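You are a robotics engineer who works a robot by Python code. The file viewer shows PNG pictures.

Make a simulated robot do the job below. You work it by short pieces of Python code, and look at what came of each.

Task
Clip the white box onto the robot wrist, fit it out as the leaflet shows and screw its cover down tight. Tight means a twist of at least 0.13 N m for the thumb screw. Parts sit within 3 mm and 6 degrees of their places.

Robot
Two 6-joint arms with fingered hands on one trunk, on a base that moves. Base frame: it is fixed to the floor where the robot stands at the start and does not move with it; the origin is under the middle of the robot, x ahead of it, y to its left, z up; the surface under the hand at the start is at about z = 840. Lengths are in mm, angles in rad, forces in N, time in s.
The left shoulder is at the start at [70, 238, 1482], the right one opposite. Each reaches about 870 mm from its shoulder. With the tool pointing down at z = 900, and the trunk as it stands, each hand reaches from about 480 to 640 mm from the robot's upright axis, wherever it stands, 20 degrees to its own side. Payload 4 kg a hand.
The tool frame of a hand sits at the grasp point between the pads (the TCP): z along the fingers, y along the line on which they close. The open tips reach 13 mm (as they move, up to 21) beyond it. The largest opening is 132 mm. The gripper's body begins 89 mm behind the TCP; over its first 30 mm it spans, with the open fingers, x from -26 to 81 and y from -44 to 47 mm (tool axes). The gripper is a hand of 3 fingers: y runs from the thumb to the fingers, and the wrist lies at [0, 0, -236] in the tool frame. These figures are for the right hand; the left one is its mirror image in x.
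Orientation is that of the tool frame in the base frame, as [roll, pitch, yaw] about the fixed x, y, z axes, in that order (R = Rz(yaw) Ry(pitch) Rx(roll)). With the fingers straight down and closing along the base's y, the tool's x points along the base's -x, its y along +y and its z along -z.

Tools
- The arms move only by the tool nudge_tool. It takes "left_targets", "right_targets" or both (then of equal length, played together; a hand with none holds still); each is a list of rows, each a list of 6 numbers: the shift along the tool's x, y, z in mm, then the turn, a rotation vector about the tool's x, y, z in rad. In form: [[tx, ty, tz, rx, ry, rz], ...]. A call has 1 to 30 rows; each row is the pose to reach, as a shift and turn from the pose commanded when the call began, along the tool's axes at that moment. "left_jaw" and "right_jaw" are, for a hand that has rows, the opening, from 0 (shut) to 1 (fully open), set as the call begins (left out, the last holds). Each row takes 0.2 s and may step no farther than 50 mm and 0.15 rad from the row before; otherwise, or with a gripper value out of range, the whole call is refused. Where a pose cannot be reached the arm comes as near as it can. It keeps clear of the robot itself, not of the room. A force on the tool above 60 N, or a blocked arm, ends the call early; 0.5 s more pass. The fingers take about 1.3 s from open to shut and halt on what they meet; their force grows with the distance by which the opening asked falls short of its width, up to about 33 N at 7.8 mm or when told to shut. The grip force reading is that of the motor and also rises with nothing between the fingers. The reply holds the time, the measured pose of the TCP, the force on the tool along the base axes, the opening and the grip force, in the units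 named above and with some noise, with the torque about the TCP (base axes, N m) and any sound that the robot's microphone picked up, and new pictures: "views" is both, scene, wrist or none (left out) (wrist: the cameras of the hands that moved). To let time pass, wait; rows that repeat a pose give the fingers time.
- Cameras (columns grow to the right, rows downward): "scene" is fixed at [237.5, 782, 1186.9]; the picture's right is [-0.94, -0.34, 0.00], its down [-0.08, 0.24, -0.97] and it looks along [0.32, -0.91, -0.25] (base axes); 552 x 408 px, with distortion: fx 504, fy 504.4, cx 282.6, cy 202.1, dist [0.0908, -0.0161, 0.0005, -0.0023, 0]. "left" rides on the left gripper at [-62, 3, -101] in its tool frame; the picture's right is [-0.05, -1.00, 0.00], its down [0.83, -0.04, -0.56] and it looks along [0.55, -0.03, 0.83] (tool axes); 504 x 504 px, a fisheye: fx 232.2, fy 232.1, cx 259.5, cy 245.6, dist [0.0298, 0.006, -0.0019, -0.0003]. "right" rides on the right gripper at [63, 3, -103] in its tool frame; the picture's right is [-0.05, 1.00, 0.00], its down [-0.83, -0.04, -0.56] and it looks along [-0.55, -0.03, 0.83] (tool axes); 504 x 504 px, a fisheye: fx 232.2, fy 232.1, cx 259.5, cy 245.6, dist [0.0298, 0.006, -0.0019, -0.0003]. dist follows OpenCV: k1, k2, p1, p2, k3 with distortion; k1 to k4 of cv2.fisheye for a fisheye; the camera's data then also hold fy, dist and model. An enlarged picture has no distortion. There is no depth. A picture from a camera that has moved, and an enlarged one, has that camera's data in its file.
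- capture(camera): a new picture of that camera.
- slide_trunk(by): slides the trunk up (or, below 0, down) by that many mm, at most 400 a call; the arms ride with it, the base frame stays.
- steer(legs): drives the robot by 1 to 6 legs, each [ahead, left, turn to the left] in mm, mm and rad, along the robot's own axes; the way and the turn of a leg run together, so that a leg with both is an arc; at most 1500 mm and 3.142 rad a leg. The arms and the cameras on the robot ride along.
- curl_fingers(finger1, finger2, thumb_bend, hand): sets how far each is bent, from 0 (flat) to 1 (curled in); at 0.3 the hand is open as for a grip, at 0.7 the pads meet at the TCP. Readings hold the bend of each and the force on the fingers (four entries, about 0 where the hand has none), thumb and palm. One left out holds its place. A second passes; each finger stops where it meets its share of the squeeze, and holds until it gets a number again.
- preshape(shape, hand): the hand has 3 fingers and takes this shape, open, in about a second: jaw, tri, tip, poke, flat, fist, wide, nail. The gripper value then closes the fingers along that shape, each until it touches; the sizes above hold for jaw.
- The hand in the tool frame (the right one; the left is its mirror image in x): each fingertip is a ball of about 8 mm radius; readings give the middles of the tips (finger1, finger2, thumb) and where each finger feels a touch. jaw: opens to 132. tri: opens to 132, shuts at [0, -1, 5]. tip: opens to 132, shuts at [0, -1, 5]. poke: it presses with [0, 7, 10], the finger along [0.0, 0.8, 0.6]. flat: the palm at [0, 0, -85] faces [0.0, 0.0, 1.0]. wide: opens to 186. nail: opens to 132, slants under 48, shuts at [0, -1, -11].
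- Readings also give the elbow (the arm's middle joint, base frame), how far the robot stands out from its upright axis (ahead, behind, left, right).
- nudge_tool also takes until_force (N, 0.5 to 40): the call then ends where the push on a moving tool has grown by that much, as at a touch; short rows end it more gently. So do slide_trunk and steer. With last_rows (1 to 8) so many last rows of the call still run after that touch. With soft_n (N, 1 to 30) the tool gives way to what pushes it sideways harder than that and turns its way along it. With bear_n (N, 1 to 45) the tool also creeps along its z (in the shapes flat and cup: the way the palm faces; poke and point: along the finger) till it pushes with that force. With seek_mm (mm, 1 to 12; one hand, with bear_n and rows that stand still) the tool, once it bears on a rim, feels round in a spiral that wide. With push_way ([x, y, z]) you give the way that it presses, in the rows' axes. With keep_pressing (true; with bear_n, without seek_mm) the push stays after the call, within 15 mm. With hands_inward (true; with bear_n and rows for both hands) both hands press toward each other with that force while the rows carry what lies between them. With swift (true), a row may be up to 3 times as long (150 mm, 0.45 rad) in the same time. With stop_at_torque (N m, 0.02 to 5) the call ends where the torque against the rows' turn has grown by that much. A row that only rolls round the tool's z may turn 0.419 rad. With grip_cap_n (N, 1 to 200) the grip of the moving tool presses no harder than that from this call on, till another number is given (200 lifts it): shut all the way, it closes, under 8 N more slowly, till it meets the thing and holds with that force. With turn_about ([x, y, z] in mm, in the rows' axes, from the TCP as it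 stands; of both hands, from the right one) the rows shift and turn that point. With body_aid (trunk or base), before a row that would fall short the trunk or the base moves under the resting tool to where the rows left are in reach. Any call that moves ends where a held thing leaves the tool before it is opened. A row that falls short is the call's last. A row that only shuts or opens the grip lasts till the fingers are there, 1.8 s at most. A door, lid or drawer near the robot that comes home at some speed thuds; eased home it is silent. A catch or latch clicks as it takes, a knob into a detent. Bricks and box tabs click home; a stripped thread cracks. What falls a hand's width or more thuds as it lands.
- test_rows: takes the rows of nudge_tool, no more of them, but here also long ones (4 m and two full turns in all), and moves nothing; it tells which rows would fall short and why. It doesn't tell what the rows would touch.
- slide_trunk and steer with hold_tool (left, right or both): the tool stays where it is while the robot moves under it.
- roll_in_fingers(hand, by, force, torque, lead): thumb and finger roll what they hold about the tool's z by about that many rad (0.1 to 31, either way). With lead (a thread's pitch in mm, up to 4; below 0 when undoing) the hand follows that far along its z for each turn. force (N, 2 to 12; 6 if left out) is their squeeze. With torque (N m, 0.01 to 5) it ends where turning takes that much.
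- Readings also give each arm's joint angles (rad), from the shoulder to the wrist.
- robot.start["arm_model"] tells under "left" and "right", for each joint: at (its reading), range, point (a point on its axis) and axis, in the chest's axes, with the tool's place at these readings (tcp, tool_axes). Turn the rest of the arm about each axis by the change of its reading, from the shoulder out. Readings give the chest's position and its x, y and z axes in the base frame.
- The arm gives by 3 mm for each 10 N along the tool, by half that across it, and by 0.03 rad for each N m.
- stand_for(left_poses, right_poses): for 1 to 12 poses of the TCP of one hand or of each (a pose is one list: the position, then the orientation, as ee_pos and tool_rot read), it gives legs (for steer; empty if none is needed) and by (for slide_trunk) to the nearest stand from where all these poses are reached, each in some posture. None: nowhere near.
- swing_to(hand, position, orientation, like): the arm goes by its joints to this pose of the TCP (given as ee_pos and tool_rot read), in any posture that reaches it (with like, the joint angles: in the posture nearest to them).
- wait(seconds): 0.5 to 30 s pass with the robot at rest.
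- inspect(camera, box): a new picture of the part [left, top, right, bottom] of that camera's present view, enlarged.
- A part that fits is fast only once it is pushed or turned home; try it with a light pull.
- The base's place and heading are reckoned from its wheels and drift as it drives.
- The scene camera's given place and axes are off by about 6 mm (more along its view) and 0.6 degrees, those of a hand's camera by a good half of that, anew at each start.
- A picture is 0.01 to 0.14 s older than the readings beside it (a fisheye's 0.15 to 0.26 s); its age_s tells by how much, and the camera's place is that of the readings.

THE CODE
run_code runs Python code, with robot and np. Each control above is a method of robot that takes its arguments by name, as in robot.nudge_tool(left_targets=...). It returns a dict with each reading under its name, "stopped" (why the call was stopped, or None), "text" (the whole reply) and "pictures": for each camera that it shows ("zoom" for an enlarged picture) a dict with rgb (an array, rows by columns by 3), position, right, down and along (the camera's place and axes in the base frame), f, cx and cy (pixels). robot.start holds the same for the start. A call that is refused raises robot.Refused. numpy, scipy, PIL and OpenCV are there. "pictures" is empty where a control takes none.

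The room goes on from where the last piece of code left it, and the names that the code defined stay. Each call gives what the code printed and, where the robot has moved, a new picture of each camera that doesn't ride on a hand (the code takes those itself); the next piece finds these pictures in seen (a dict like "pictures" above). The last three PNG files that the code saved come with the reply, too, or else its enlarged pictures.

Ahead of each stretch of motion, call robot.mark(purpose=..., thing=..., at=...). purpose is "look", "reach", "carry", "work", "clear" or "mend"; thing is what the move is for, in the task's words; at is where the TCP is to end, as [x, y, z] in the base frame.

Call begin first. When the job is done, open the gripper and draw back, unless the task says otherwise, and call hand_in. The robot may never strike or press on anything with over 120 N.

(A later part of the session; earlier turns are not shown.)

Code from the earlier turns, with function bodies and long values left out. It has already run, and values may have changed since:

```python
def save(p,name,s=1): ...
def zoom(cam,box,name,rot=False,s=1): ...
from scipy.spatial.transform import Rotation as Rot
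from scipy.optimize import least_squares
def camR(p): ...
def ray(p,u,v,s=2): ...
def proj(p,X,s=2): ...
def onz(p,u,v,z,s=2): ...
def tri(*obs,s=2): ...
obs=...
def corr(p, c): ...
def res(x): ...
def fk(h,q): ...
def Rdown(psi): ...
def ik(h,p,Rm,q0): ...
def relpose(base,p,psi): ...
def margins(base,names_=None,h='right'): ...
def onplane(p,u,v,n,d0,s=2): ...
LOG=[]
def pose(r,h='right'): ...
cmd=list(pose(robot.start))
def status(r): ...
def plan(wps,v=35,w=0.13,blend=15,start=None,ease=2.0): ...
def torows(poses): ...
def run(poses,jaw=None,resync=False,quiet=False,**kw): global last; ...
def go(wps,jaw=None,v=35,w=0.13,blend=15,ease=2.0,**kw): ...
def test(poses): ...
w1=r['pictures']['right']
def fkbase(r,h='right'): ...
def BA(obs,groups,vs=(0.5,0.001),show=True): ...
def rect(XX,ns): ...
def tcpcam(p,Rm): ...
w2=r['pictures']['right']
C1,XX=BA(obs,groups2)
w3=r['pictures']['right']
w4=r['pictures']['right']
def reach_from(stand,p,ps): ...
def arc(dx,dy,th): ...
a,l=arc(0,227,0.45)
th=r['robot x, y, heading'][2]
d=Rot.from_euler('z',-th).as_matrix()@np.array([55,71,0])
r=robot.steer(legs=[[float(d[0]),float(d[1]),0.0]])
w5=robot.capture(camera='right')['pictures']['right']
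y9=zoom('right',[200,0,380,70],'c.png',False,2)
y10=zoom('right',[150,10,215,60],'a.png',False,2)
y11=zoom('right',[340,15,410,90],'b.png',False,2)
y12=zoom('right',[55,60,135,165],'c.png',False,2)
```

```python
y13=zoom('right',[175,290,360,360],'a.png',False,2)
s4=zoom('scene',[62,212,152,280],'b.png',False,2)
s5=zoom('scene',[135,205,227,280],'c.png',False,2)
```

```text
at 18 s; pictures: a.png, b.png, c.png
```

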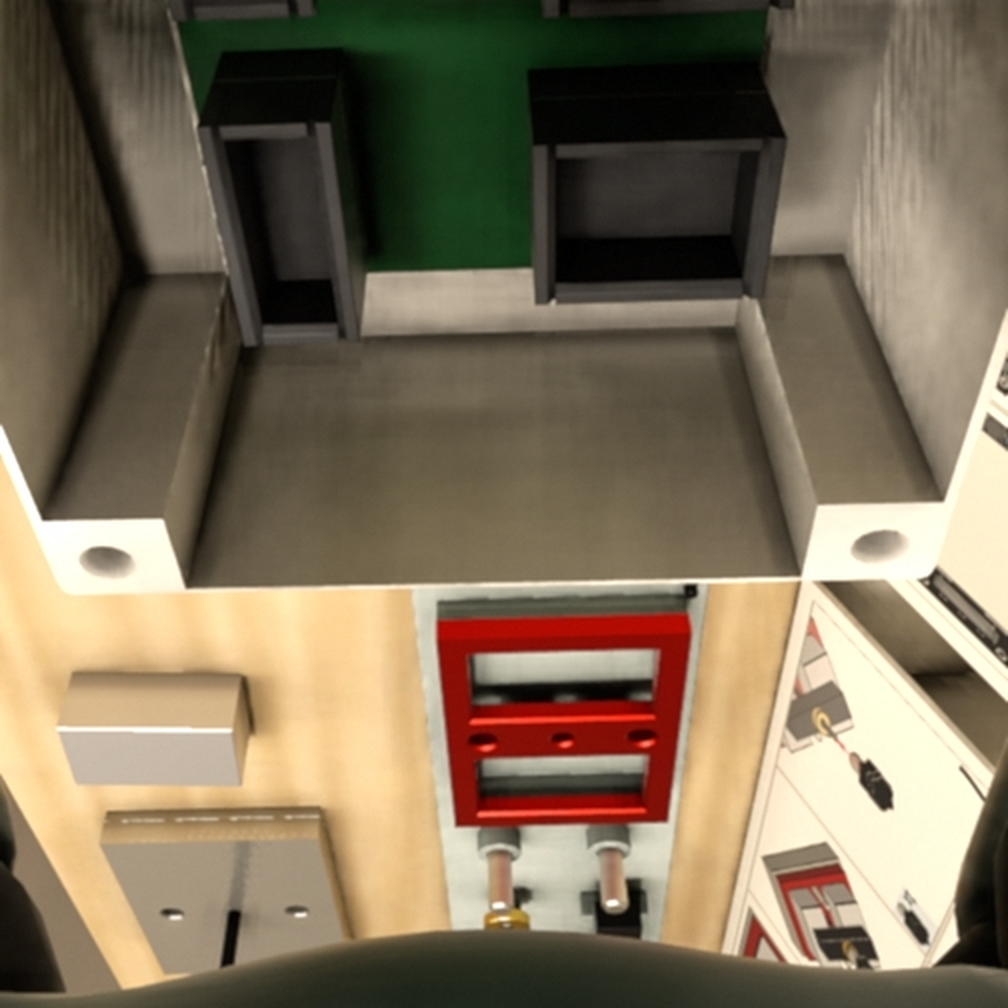

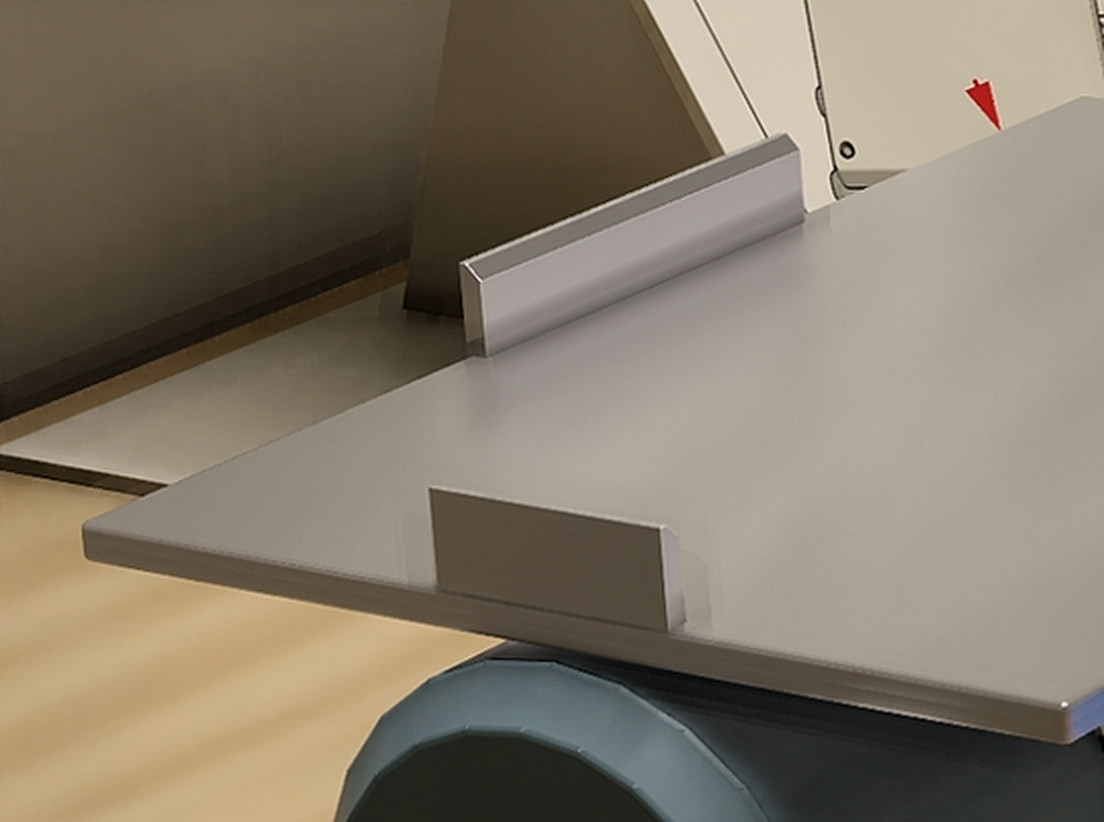

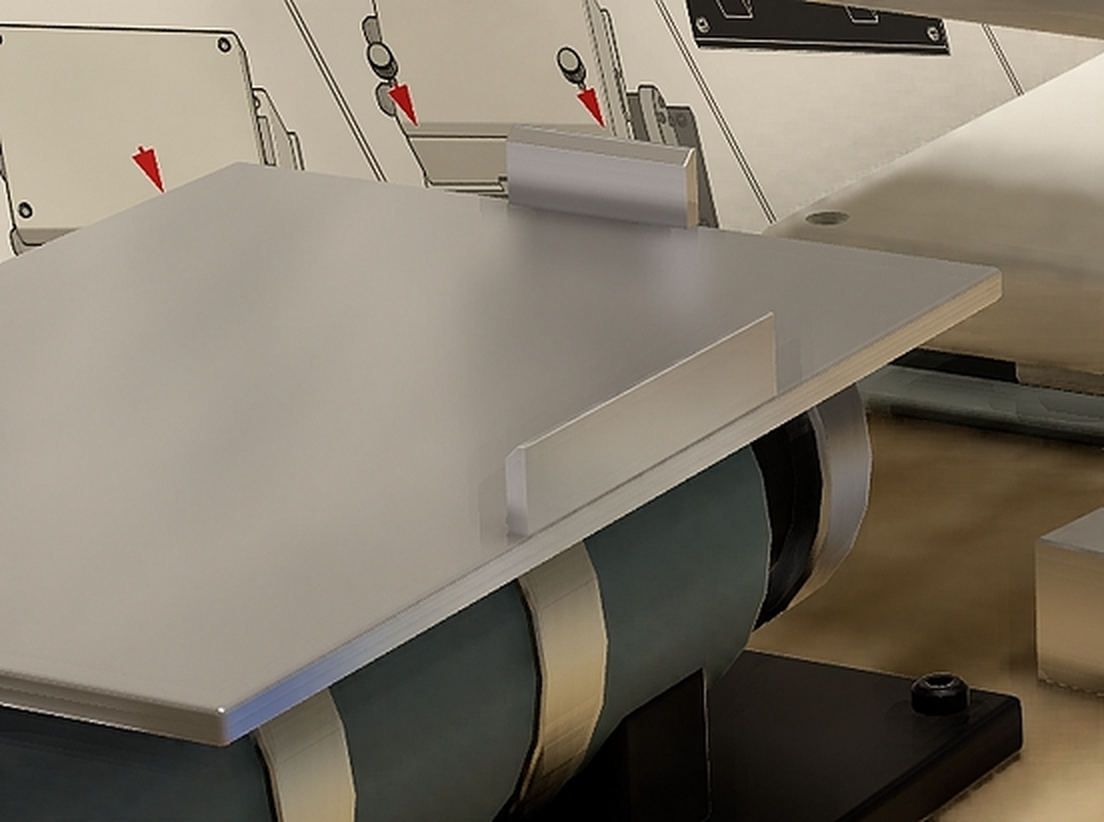

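```python
# general fit: parameters with priors, observations as (camera picture, kind, point function, u, v)
class Fit:
    def __init__(s): s.p={}; s.sig={}; s.mu={}; s.obs=[]; s.extra=[]
    def add(s,n,v,sig=None):
        s.p[n]=np.array(v,float); s.mu[n]=np.array(v,float); s.sig[n]=None if sig is None else np.broadcast_to(np.array(sig,float),s.p[n].shape)
    def cam(s,P,p,k):
        if k in('L','R1'): 
            q=corr(p,P['cL'] if k=='L' else P['cR']+P[s.vk(p)]); D=P['D']; Rz=Rot.from_euler('z',D[3]).as_matrix(); c=np.array([600,0,0.])
            q['position']=Rz@(q['position']-c)+c+D[:3]
            for a in('right','down','along'): q[a]=Rz@q[a]
            return q
        if k=='R': return corr(p,P['cR']+P[s.vk(p)]) if s.vk(p) in P else corr(p,P['cR'])
        return corr(p,P['cS'])
    def vk(s,p): return 'v%.1f_%.1f_%.1f'%tuple(p['position'])
    def ob(s,name,f,k,p,u,v,sg=1.2):
        if k in('R','R1') and s.vk(p) not in s.p: s.add(s.vk(p),np.zeros(6),[.6]*3+[.0015]*3)
        s.obs.append((name,f,k,p,u,v,sg))
    def res(s,P,raw=False):
        r=[]; cache={}
        for name,f,k,p,u,v,sg in s.obs:
            if id(p) not in cache:
                q=s.cam(P,p,k); cache[id(p)]=q
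            X=f(P); e=proj(cache[id(p)],X)
            if len(e)==2:   # point on a line through two points
                d=e[1]-e[0]; d/=np.linalg.norm(d); w=np.array([u,v])-e[0]; e=np.array([d[0]*w[1]-d[1]*w[0],0])
            else: e=e[0]-[u,v]
            r.append(e if raw else e/sg)
        if raw: return r
        for n in s.p:
            if s.sig[n] is not None: r.append(((P[n]-s.mu[n])/s.sig[n]).ravel())
        for f in s.extra: r.append(np.atleast_1d(f(P)))
        return np.concatenate(r)
    def solve(s,free=None,nfev=15):
        ns=list(free or s.p); sz=[s.p[n].size for n in ns]; off=np.r_[0,np.cumsum(sz)]
        def un(x):
            P=dict(s.p); P.update({n:x[off[i]:off[i+1]] for i,n in enumerate(ns)}); return P
        so=least_squares(lambda x:s.res(un(x)),np.concatenate([s.p[n] for n in ns]),loss='soft_l1',f_scale=1.5,x_scale='jac',max_nfev=nfev)
        s.p=un(so.x); sd=np.sqrt(np.diag(np.linalg.pinv(so.jac.T@so.jac))); s.sd={n:sd[off[i]:off[i+1]] for i,n in enumerate(ns)}; return so.cost
    def report(s,thr=2.5,only=None):
        print([(o[0],o[2],e.round(1).tolist()) for o,e in zip(s.obs,s.res(s.p,True)) if np.abs(e).max()>thr])
        for n in (only or s.p):
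            k=np.array([1,1,1,1000,1000,1000])[:s.p[n].size] if s.p[n].size in(4,6) else 1
            print(n,s.p[n]*k,'+-',s.sd[n]*k if n in s.sd else '')
def body(n,loc):
    def f(P):
        b=P[n]; Rm=Rot.from_rotvec(b[3:6] if len(b)==6 else [0,0,b[3]]).as_matrix(); l=loc(P) if callable(loc) else loc
        return b[:3]+np.array(l,float)@Rm.T
    return f
SG={'NL':(-1,1),'FL':(1,1),'FR':(1,-1),'NR':(-1,-1)}
def hole(c): return [55*SG[c][0],80*SG[c][1],0]
def rc(sz,c): return lambda P:[P[sz][0]/2*SG[c][0],P[sz][1]/2*SG[c][1],0]
def redge(sz,c1,c2): return lambda P:[rc(sz,c1)(P),rc(sz,c2)(P)]
F=Fit()
F.add('cL',np.zeros(6),[3,3,7,.006,.006,.006]); F.add('cR',np.zeros(6),[3,3,5,.005,.005,.005]); F.add('cS',np.zeros(6),[12,12,12,.015,.015,.015]); F.add('D',np.zeros(4),[12,12,1,.015])
F.add('plate',[654,163,935,-.06]); F.add('psz',[136,186]); F.add('tray',[474,128,847,-.06]); F.add('tsz',[115,326]); F.add('cover',[646,-182,875.5,-.058]); F.add('box0',[476.7,-302,892,-.044]); F.add('boxH',[631,-52,1011,0,0,-.056])
for n in ['sc1','sc2','sc3','sc4','g3','g7']: F.add(n,XX[n])
F.extra.append(lambda P:(np.array([P[n][2] for n in['sc2','sc3','sc4']])-P['sc1'][2])/0.2)
for n,l in obs.items():
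    if n[0]=='k' or n.startswith('s_'): continue
    for k,p,u,v in l:
        k='R1' if k=='R' else k
        if n[0]=='p':
            if k=='S': continue
            f=body('plate',rc('psz',n[1:]))
        elif n[0]=='t': f=body('tray',rc('tsz',n[1:]))
        elif n[0]=='c': f=body('cover',hole(n[1:]))
        elif n[0]=='b': f=body('box0',hole(n[1:]))
        else: f=(lambda n:lambda P:P[n])(n)
        F.ob(n,f,k,p,u,v,1.5)
for c,p,u,v in [('FL',s4,82,522),('NL',s4,1066,709),('FR',s4,1087,95),('NR',s5,1002,268)]: F.ob('p'+c,body('plate',rc('psz',c)),'S',p,u,v,2)
F.ob('pNR',body('plate',rc('psz','NR')),'R',y10,473,547,3); F.ob('pFR',body('plate',rc('psz','FR')),'R',y11,181,429,2)
F.ob('pe',body('plate',redge('psz','NR','NL')),'R',y10,351,0,2); F.ob('pe',body('plate',redge('psz','FR','FL')),'R',y11,275,0,2); F.ob('pe',body('plate',redge('psz','FR','FL')),'R',y9,514,0,2)
for n,u,v in [('sc3',454,613),('sc4',616,903),('g3',199,74)]: F.ob(n,(lambda n:lambda P:P[n])(n),'R',y12,u,v,2)
for c,p,u,v in [('NL',y12,757,717),('FL',y11,212,658),('NR',y13,106,562),('FR',y13,880,546)]: F.ob('h'+c,body('boxH',hole(c)),'R',p,u,v,2)
s6=zoom('scene',[165,140,290,215],'a.png',False,2)
print(F.solve()); F.report()
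```

```text
102.71144533165699
[('pNL', 'L', [-2.6, 0.7]), ('pFL', 'L', [-3.4, -3.3]), ('pFR', 'L', [2.6, -0.5]), ('pNR', 'R1', [7.1, 4.5]), ('tFL', 'S', [-0.4, -3.9]), ('tNL', 'L', [-1.2, 2.7]), ('sc4', 'L', [0.5, 4.4]), ('bFR', 'L', [-3.2, 1.0]), ('bNR', 'S', [4.0, -1.3]), ('cFL', 'S', [3.8, 1.3]), ('cNR', 'S', [4.4, 0.2]), ('cFR', 'S', [3.5, 1.1]), ('pFL', 'S', [10.7, 3.0]), ('pNL', 'S', [-2.9, -8.5]), ('pFR', 'S', [-4.8, 3.6]), ('pNR', 'S', [-11.3, -1.1]), ('pNR', 'R', [-0.2, 4.0]), ('hNL', 'R', [1.2, -4.9])]
cL [ -1.06   1.84 -10.01   0.16   7.93   3.2 ] +- [1.58 2.25 3.42 3.32 2.94 3.34]
cR [-0.33  0.2   0.14 -1.47  1.17 -1.56] +- [0.97 1.92 2.82 2.15 2.62 3.31]
cS [ 5.1   1.69  1.94 -2.83  5.8  -2.54] +- [5.11 3.57 2.96 1.62 5.23 2.4 ]
D [0.27 0.48 1.01 0.4 ] +- [1.78 1.39 0.93 4.77]
plate [655.59 163.26 934.68 -56.05] +- [1.91 1.31 3.42 5.78]
psz [134.08 184.82] +- [0.73 0.85]
tray [474.   128.13 846.68 -62.62] +- [1.94 1.68 3.45 5.49]
tsz [115.24 326.81] +- [0.49 1.07]
cover [ 646.17 -182.12  876.08  -59.31] +- [1.89 1.4  3.43 5.75]
box0 [ 476.92 -302.    892.52  -43.86] +- [2.27 1.7  3.44 5.82]
boxH [ 630.49  -52.38 1010.97    3.26    1.12  -51.75] +- [1.35 1.12 3.34 4.21 5.65 6.41]
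sc1 [495.75  77.61 894.22] +- [1.81 1.58 3.42]
sc2 [491.71  12.34 894.22] +- [1.74 1.59 3.42]
sc3 [440.65  81.17 894.2 ] +- [1.87 1.7  3.42]
sc4 [436.82  16.47 894.19] +- [1.78 1.73 3.43]
g3 [447.39 155.72 886.95] +- [2.04 1.73 3.44]
g7 [454.34 256.3  885.49] +- [2.34 1.94 3.45]
v521.5_-200.2_1193.8 [ 0.87  1.52  0.26 -2.47  2.89  2.21] +- [0.95 1.1  0.57 2.26 2.15 1.88]
v481.3_-236.5_1104.5 [ 0.37 -0.08  0.46  0.13  1.5  -0.46] +- [0.56 0.49 0.55 1.4  1.71 1.35]
v484.0_-239.2_980.7 [-0.74 -0.31 -0.85  0.97 -0.56  0.24] +- [0.62 0.49 0.58 1.52 1.43 1.32]
v637.8_11.1_1104.3 [-0.71  0.21  0.3  -2.29 -0.14 -7.82] +- [0.86 0.61 0.62 2.39 1.46 6.25]
at 18 s; pictures: a.png
```

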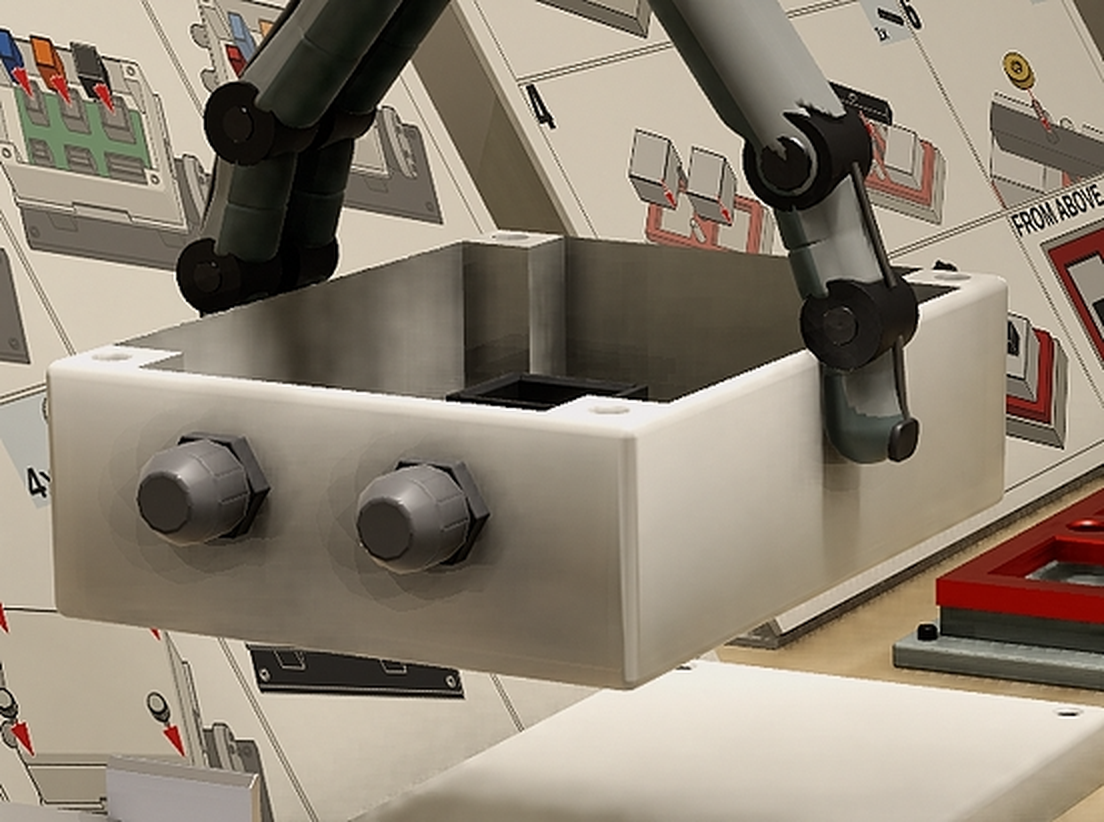

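```python
for c,u,v in [('NL',609,409),('FL',111,356),('FR',513,236),('NR',952,275)]: F.ob('h'+c,body('boxH',hole(c)),'S',s6,u,v,1.5)
for n in F.p:
    if n.startswith('v'): F.sig[n]=np.array([1.]*3+[.003]*3)
F.add('fs',[0,0,0],[.005]*3)
_cam=Fit.cam
def cam2(s,P,p,k):
    q=_cam(s,P,p,k); g=1+P['fs'][{'L':0,'R':1,'R1':1,'S':2}[k]]; q['fy']=q.get('fy',q['f'])*g; q['f']=q['f']*g; return q
Fit.cam=cam2
print(F.solve()); F.report(); print(F.p['fs']*100)
```

```text
47.88557927235402
[('pNR', 'R1', [5.1, 3.2]), ('bNL', 'S', [-4.3, 0.1]), ('pNL', 'S', [-0.9, -2.9]), ('pFR', 'S', [-8.4, 0.9]), ('pNR', 'S', [-6.0, 1.2]), ('pNR', 'R', [-2.7, 4.9]), ('hNL', 'R', [1.9, -3.7]), ('hNL', 'S', [5.5, -1.0]), ('hFL', 'S', [4.0, 1.4])]
cL [ 1.73  1.72 -9.98  0.27  0.77  0.39] +- [1.44 2.29 3.51 2.85 2.52 3.18]
cR [-1.13 -0.97  4.16 -1.37  1.82 -0.07] +- [1.01 2.04 3.07 2.24 2.68 3.17]
cS [-1.    5.38  3.87 -4.34 12.27 -4.7 ] +- [4.35 3.58 4.22 1.21 4.75 1.85]
D [ 0.68  3.19  0.29 -1.38] +- [1.66 1.55 0.81 4.16]
plate [656.84 163.   929.05 -62.16] +- [1.58 1.5  3.57 4.93]
psz [135.59 185.53] +- [0.39 0.63]
tray [474.3  129.86 842.8  -63.87] +- [1.62 1.73 3.6  4.99]
tsz [114.7 328.4] +- [0.43 0.95]
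cover [ 645.87 -181.24  871.01  -62.74] +- [1.84 1.54 3.59 5.14]
box0 [ 476.21 -300.38  887.74  -47.78] +- [2.24 1.77 3.6  5.3 ]
boxH [ 629.96  -53.38 1006.74    5.45   -4.96  -58.78] +- [1.5  1.44 3.57 2.23 2.98 5.01]
sc1 [496.07  78.42 889.48] +- [1.56 1.68 3.58]
sc2 [491.81  13.08 889.48] +- [1.55 1.69 3.58]
sc3 [441.21  81.65 889.47] +- [1.59 1.76 3.58]
sc4 [437.1   17.2  889.43] +- [1.57 1.77 3.58]
g3 [448.02 156.31 881.99] +- [1.68 1.78 3.59]
g7 [454.76 259.29 882.16] +- [1.93 1.93 3.61]
v521.5_-200.2_1193.8 [ 0.02  0.19  0.01 -1.05  1.64  1.56] +- [0.97 0.89 0.76 2.4  2.21 2.2 ]
v481.3_-236.5_1104.5 [ 0.55 -0.08  0.76  0.73  1.47 -0.38] +- [0.85 0.76 0.74 2.58 2.54 2.2 ]
v484.0_-239.2_980.7 [-0.7  -0.09 -0.87  1.82  0.21  1.13] +- [0.86 0.74 0.74 2.45 2.32 2.15]
v637.8_11.1_1104.3 [-0.01 -0.13  0.21 -2.06 -3.03 -2.56] +- [0.99 0.94 0.87 2.42 2.92 3.17]
fs [-0.  0. -0.] +- [0. 0. 0.]
[-0.18  0.13 -0.08]
at 18 s; pictures: none, as the robot has not moved
```

```python
def ok(poses):
    t=robot.test_rows(right_targets=torows(poses))['text'].split('\n')[0]
    if not t.startswith('every'): raise RuntimeError(t)
def go(wps,jaw=None,v=35,w=0.13,blend=15,ease=2.0,**kw):
    pp=plan(wps,v,w,blend,ease=ease); ok(pp); return run(pp,jaw,**kw)
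def rv(x): return Rot.from_rotvec(x).as_matrix()
bh=F.p['boxH']; pl_=F.p['plate']
dR=rv([0,0,-0.0627])@rv(bh[3:]).T
d=np.array([pl_[0],pl_[1],pl_[2]+50+17])-bh[:3]; print(d)
Rt=dR@cmd[1]
r=go([(cmd[0]+[d[0]*.9,d[1]*.9,0],Rt),(cmd[0]+d,Rt)],v=32,blend=10,ease=3,views='wrist'); print(r['right_fingertips'],r['right_joint angles'])
w6=r['pictures']['right']; save(w6,'a.png',2); print(tcpcam(w6,pose(r)[1]),fkbase(r)[0])
s7=zoom('scene',[60,175,230,285],'b.png',False,2)
```

```text
[ 26.88 216.38 -10.69]
t=20.7 stop=None pos=[655.  160.8 991.6] psi=-3.25 tilt=[-2.47  2.14] meas-cmd=[-3.18 -3.08  2.59] [ 5.29 -5.13  2.92] F=[0.2, -0.1, -3.1] M=[0.01, -0.02, 0.02] w=123.1 gf=32.6 ff=[19.1, 18.8, 0.0, 0.1, 38.3, 0.1]
   > right joints allow a turn about the tool's z of: [2.443, -3.491]
[[12.4, 70.8, 4.1], [-11.6, 69.8, 3.8], [0.1, -72.2, 5.2]] [0.227, 0.403, 0.0, 1.518, 0.403, -1.749, 0.485]
[654.87 162.39 992.38] [653.35 160.2  993.56]
at 21 s; pictures: scene, a.png, b.png
```

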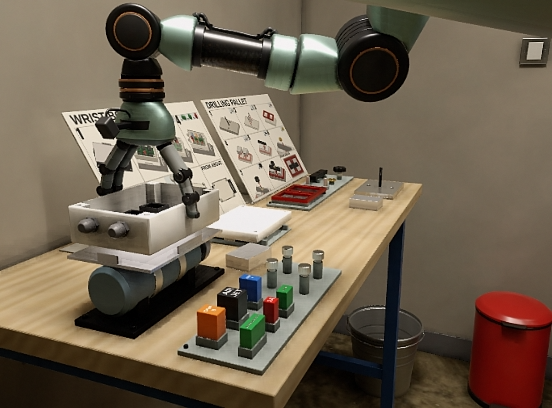

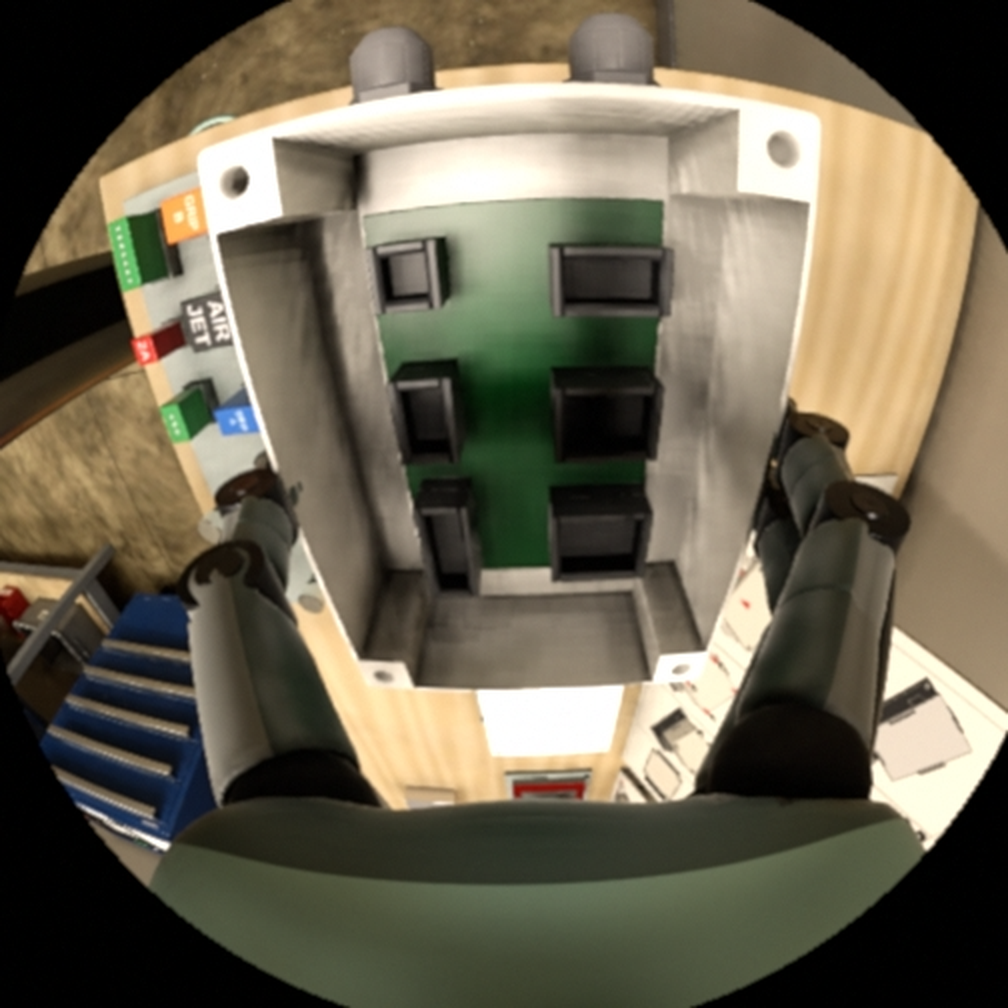

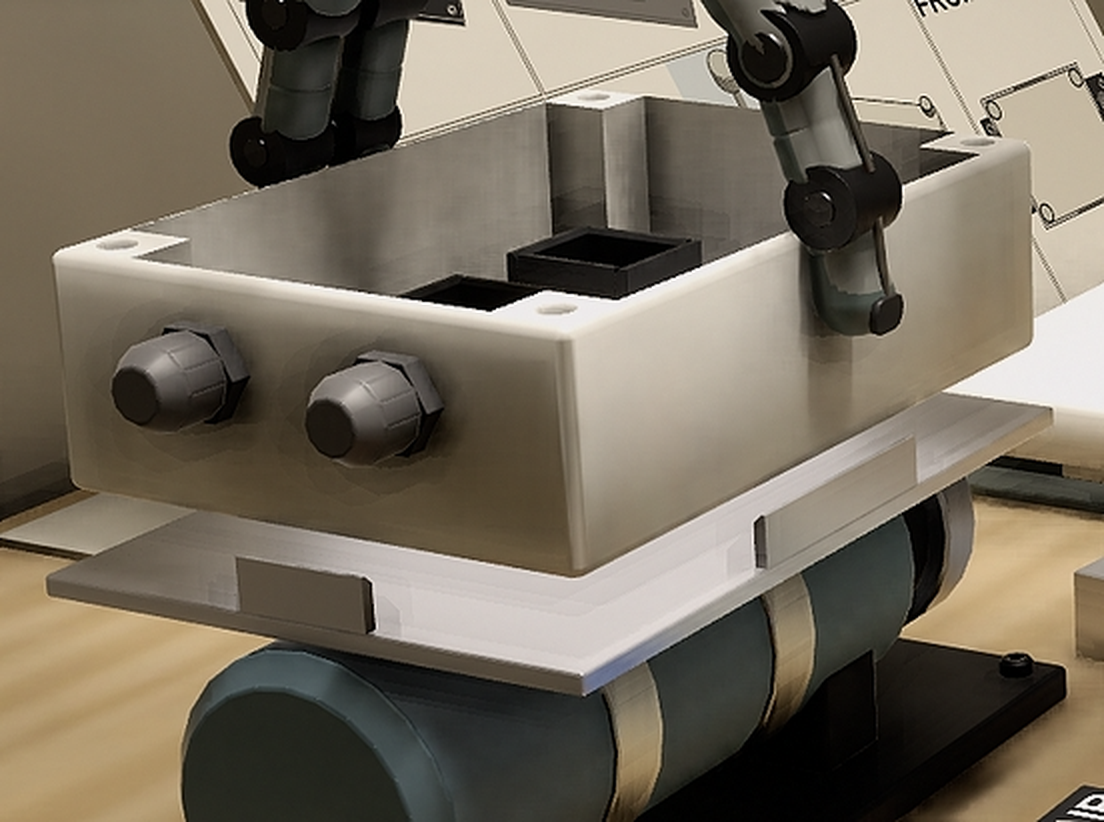

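```python
Rc0=None
for rr,w in zip([x for x in LOG],[w1,w2,w3,w4,w6]):
    Re=pose(rr)[1]; Rf=fkbase(rr)[1]; Rc=camR(w).T
    if Rc0 is None: Rc0=Rf.T@Rc
    ref=Rdown(-0.05)
    f=lambda M:(Rot.from_matrix(M@ref.T).as_rotvec()*1000).round(1)
    print(rr['right_tool_rot'],'ee',f(Re),'fk',f(Rf),'cam',f(Rc@Rc0.T))
print('w5 cam',f(camR(w5).T@Rc0.T))
s8=zoom('scene',[60,195,152,280],'a.png',False,2)
s9=zoom('scene',[138,178,230,262],'b.png',False,2)
y14=zoom('right',[45,85,140,230],'c.png',False,2)
```

```text
[3.141, 0.002, 1.527] ee [-2.  -0.5  6.2] fk [-1.4 -2.9  5.1] cam [-1.4 -2.9  5.1]
[3.141, 0.002, 1.527] ee [-2.  -0.5  6.2] fk [-0.3 -1.5  5.2] cam [-2.2 -3.3  6.2]
[3.141, 0.002, 1.527] ee [-2.  -0.5  6.2] fk [-1.6 -3.   4.7] cam [-0.7 -5.4  6.1]
[3.136, 0.001, 1.517] ee [-1.3 -5.5 -3.8] fk [ 0.7 -8.3 -2.4] cam [-0.7 -8.9 -2.1]
[-3.139, -0.002, 1.514] ee [ 2.1  2.5 -6.8] fk [ 4.8  1.9 -7.8] cam [ 2.8 -1.6 -6.5]
w5 cam [ 2.6 -0.9 -5.2]
at 21 s; pictures: a.png, b.png, c.png
```

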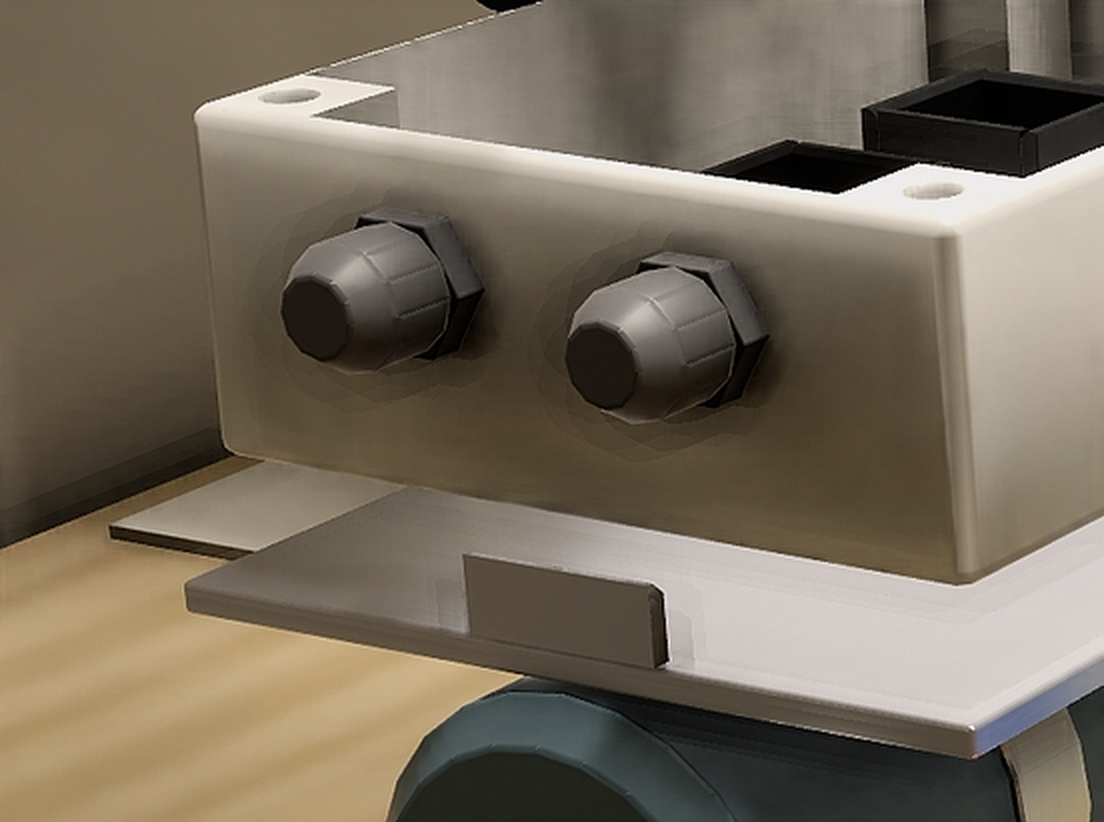

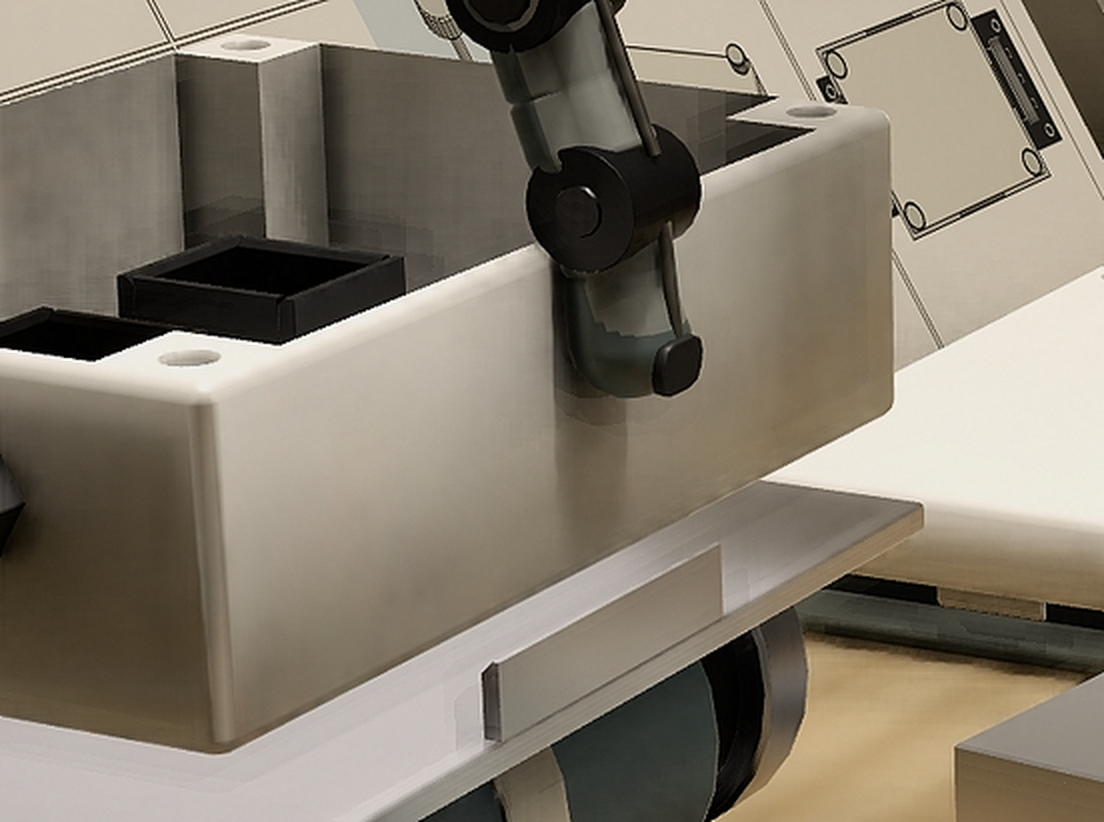

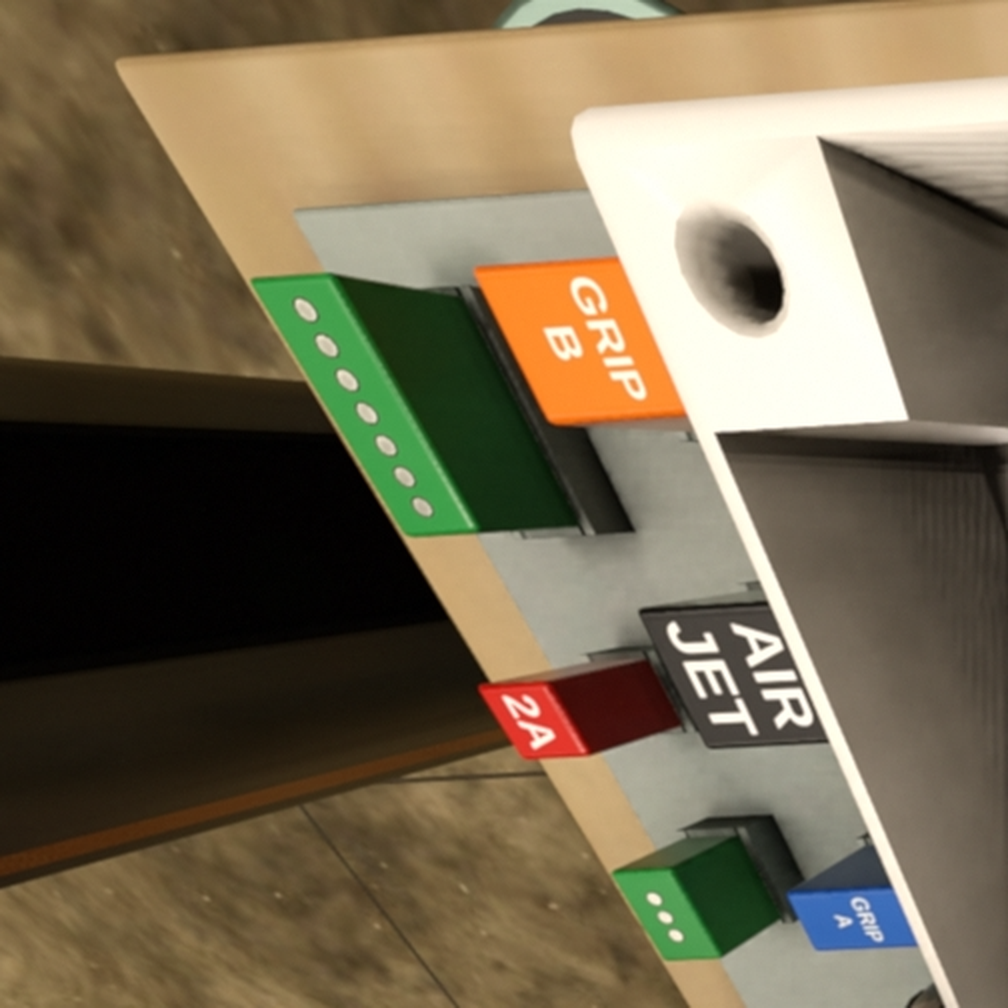

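```python
def repose(p,w):
    q={k:v for k,v in p.items() if k!='rgb'}
    for k in('position','right','down','along'): q[k]=w[k]
    return q
F.add('boxH2',[655,161,998,0,0,-.06])
for c,p,u,v in [('NL',y14,731,269),('FL',repose(y11,w6),212,658),('NR',repose(y13,w6),106,562),('FR',repose(y13,w6),880,546)]: F.ob('h2'+c,body('boxH2',hole(c)),'R',p,u,v,2.5)
for c,p,u,v in [('NL',s8,933,191),('FL',s8,291,95),('FR',s9,246,45),('NR',s9,811,111)]: F.ob('h2'+c,body('boxH2',hole(c)),'S',p,u,v,2)
for c,p,u,v in [('FL',s8,185,583),('NL',s8,973,727),('NR',s9,925,503)]: F.ob('p'+c,body('plate',rc('psz',c)),'S',p,u,v,2)
F.ob('g7',lambda P:P['g7'],'R',y14,367,413,2); F.ob('g3',lambda P:P['g3'],'R',y14,665,918,2); F.ob('tNL',body('tray',rc('tsz','NL')),'R',y14,295,209,2)
print(F.solve()); F.report()
print('box-plate',F.p['boxH2'][:3]-F.p['plate'][:3],(F.p['boxH2'][3:]-[0,0,F.p['plate'][3]])*1000)
```

```text
54.81149967151677
[('pNR', 'R1', [4.6, 3.1]), ('bNL', 'S', [-4.5, -0.2]), ('pNL', 'S', [-0.8, -3.6]), ('pFR', 'S', [-6.9, 1.1]), ('pNR', 'S', [-4.8, 0.8]), ('pNR', 'R', [-3.0, 7.0]), ('pe', 'R', [2.6, 0.0]), ('hNL', 'R', [1.9, -3.5]), ('hNL', 'S', [5.5, -1.1]), ('hFL', 'S', [4.5, 1.5]), ('pNR', 'S', [-4.4, 0.4])]
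cL [ 1.45  1.85 -9.88  0.84  1.    0.38] +- [1.36 2.27 3.46 2.82 2.36 2.97]
cR [-0.97 -1.03  4.09 -1.53  1.34 -0.64] +- [0.99 2.04 3.06 1.9  2.26 2.82]
cS [ 3.58  5.73  5.02 -3.65  7.91 -5.33] +- [2.87 3.5  3.37 1.07 3.5  1.48]
D [0.39 1.72 0.24 2.71] +- [1.6  1.32 0.72 3.05]
plate [655.91 161.84 928.88 -58.04] +- [1.2  1.21 3.53 3.7 ]
psz [135.7  185.86] +- [0.34 0.52]
tray [473.49 128.04 842.47 -59.7 ] +- [1.27 1.33 3.55 3.69]
tsz [114.7  328.69] +- [0.4  0.77]
cover [ 646.43 -182.44  870.98  -58.43] +- [1.73 1.33 3.56 4.  ]
box0 [ 477.28 -302.3   887.69  -43.48] +- [2.07 1.48 3.58 4.19]
boxH [ 629.91  -54.67 1006.71    4.58   -5.17  -54.85] +- [1.39 1.25 3.54 2.21 2.97 4.01]
sc1 [495.47  76.63 889.24] +- [1.29 1.35 3.55]
sc2 [491.49  11.25 889.25] +- [1.36 1.38 3.55]
sc3 [440.57  79.59 889.23] +- [1.31 1.4  3.55]
sc4 [436.73  15.12 889.21] +- [1.37 1.42 3.55]
g3 [447.07 154.26 881.72] +- [1.28 1.37 3.55]
g7 [453.38 257.15 881.7 ] +- [1.32 1.36 3.55]
v521.5_-200.2_1193.8 [ 0.    0.17  0.05 -1.43  2.07  1.69] +- [0.96 0.88 0.75 2.35 2.09 2.16]
v481.3_-236.5_1104.5 [ 0.58 -0.08  0.77  0.82  1.71 -0.21] +- [0.86 0.75 0.73 2.57 2.57 2.19]
v484.0_-239.2_980.7 [-0.73 -0.08 -0.85  1.96  0.5   1.39] +- [0.87 0.74 0.72 2.37 2.3  2.14]
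v637.8_11.1_1104.3 [-0.3   0.86  1.   -3.11 -0.68 -5.28] +- [0.79 0.77 0.66 2.33 2.16 2.19]
fs [-0.  0. -0.] +- [0. 0. 0.]
boxH2 [654.34 160.97 998.01   6.69  -8.55 -59.33] +- [1.14 1.17 3.53 1.93 2.78 3.49]
v661.7_224.9_1095.5 [ 0.11 -0.33 -0.25  0.2  -0.75  0.12] +- [0.56 0.59 0.55 1.38 1.47 1.4 ]
box-plate [-1.57 -0.87 69.13] [ 6.69 -8.55 -1.29]
at 21 s; pictures: none, as the robot has not moved
```

```python
Rt=rv([-.0067,.0085,.0013])@cmd[1]; p0=cmd[0]+[1.5,0.8,0]
pp=[(p0+[0,0,-dz],Rt) for dz in (1.5,4,7,10,13,15.5,18,20,22,24)]
r=run(pp,until_force=10,views='wrist'); print(r['right_fingertips'])
w7=r['pictures']['right']; print(tcpcam(w7,pose(r)[1]))
s8=zoom('scene',[60,195,152,280],'a.png',False,2)
s9=zoom('scene',[138,178,230,262],'b.png',False,2)
```

```text
t=22.8 stop=stopped in row 8 (right hand): the force on the tool changed by as much as was asked; the commanded pose now lies on the row's line, as far along as the tool got pos=[657.7 163.2 977.3] psi=-3.38 tilt=[-12.22 -10.3 ] meas-cmd=[-1.98 -1.48 12.29] [-0.46 -3.88 -0.4 ] F=[-0.9, 0.5, -3.7] M=[0.0, 0.01, 0.02] w=123.0 gf=33.6 ff=[19.4, 18.4, 0.0, 0.0, 38.5, 0.1]
   > right joints allow a turn about the tool's z of: [2.443, -3.316]
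   > stopped in row 8 (right hand): the force on the tool changed by as much as was asked; the commanded pose now lies on the row's line, as far along as the tool got
[[12.4, 70.8, 4.1], [-11.6, 69.8, 3.8], [0.1, -72.2, 5.2]]
[658.15 162.23 979.54]
at 23 s; pictures: scene, a.png, b.png
```

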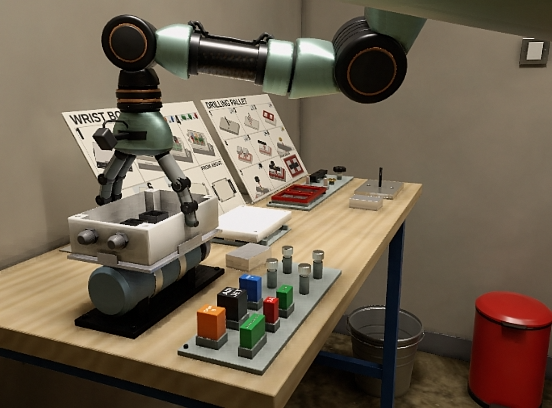

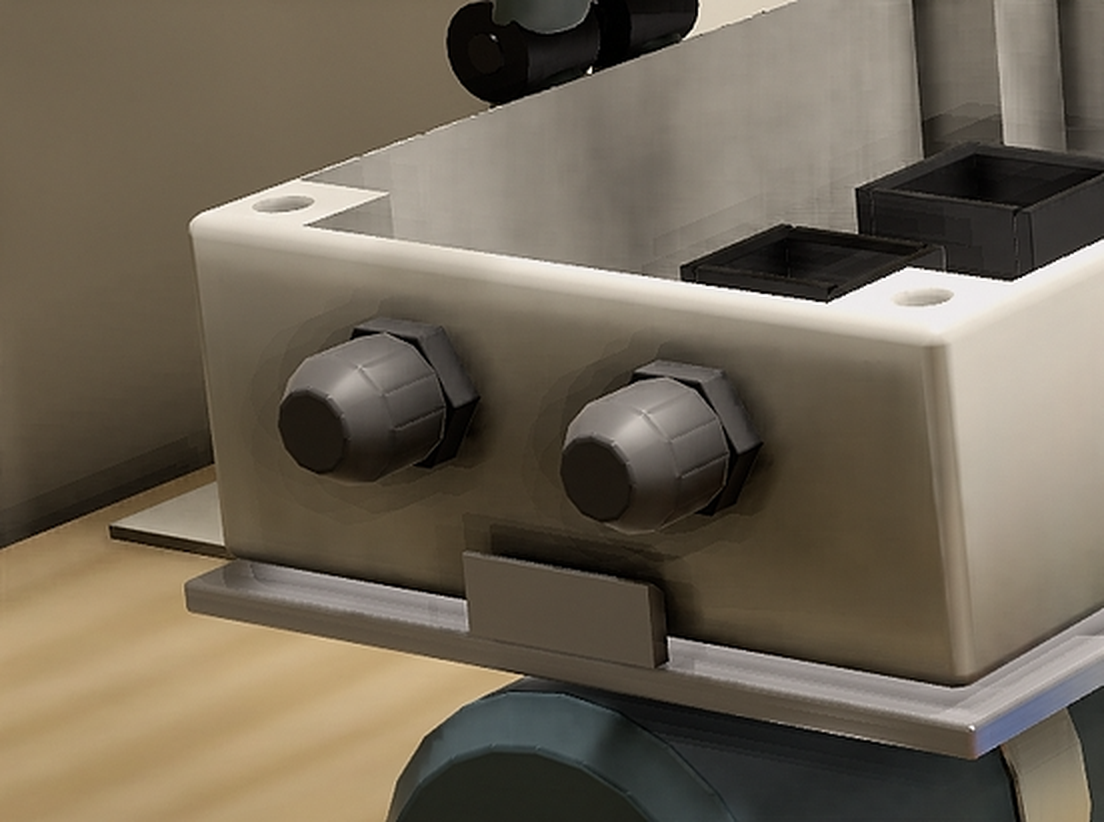

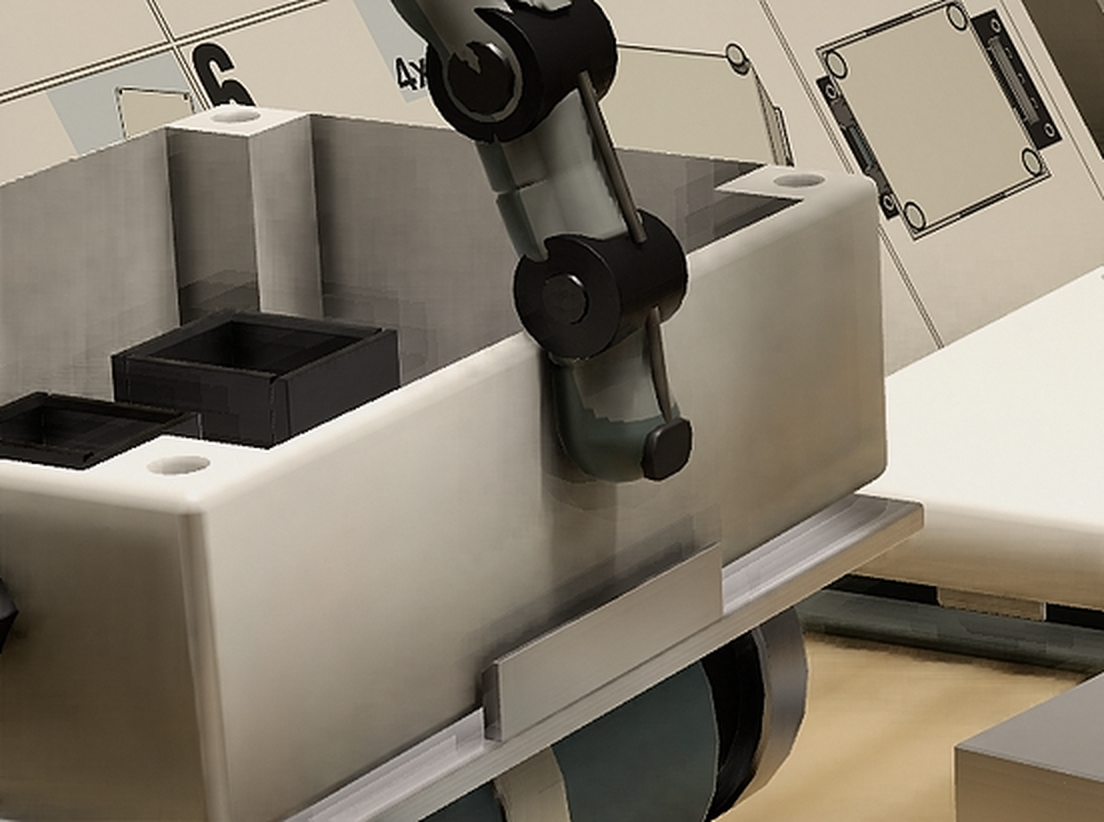

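```python
robot.mark(purpose='work',thing='white box',at=[657,163,972])
r=run([(cmd[0],cmd[1])]*7,bear_n=25,views='wrist'); print(r['right_fingertips'])
w7=r['pictures']['right']; print(tcpcam(w7,pose(r)[1])); save(w7,'c.png',2)
s8=zoom('scene',[60,195,152,280],'a.png',False,2)
s9=zoom('scene',[138,178,230,262],'b.png',False,2)
```

```text
t=24.5 stop=None pos=[657.3 162.8 973.5] psi=-3.26 tilt=[-7.98 -6.56] meas-cmd=[-0.4 -0.4 -3.8] [ 3.31 -8.11  1.63] F=[-2.2, -3.4, 23.2] M=[0.12, 0.3, -0.02] w=122.6 gf=33.2 ff=[17.5, 17.4, 0.0, 0.0, 41.7, 0.0]
   > right joints allow a turn about the tool's z of: [2.443, -3.316]
   > heard: snap
[[12.4, 70.8, 4.1], [-11.6, 69.8, 3.8], [0.0, -72.4, 3.9]]
[655.71 163.3  974.77]
at 25 s; pictures: scene, c.png, a.png, b.png
```

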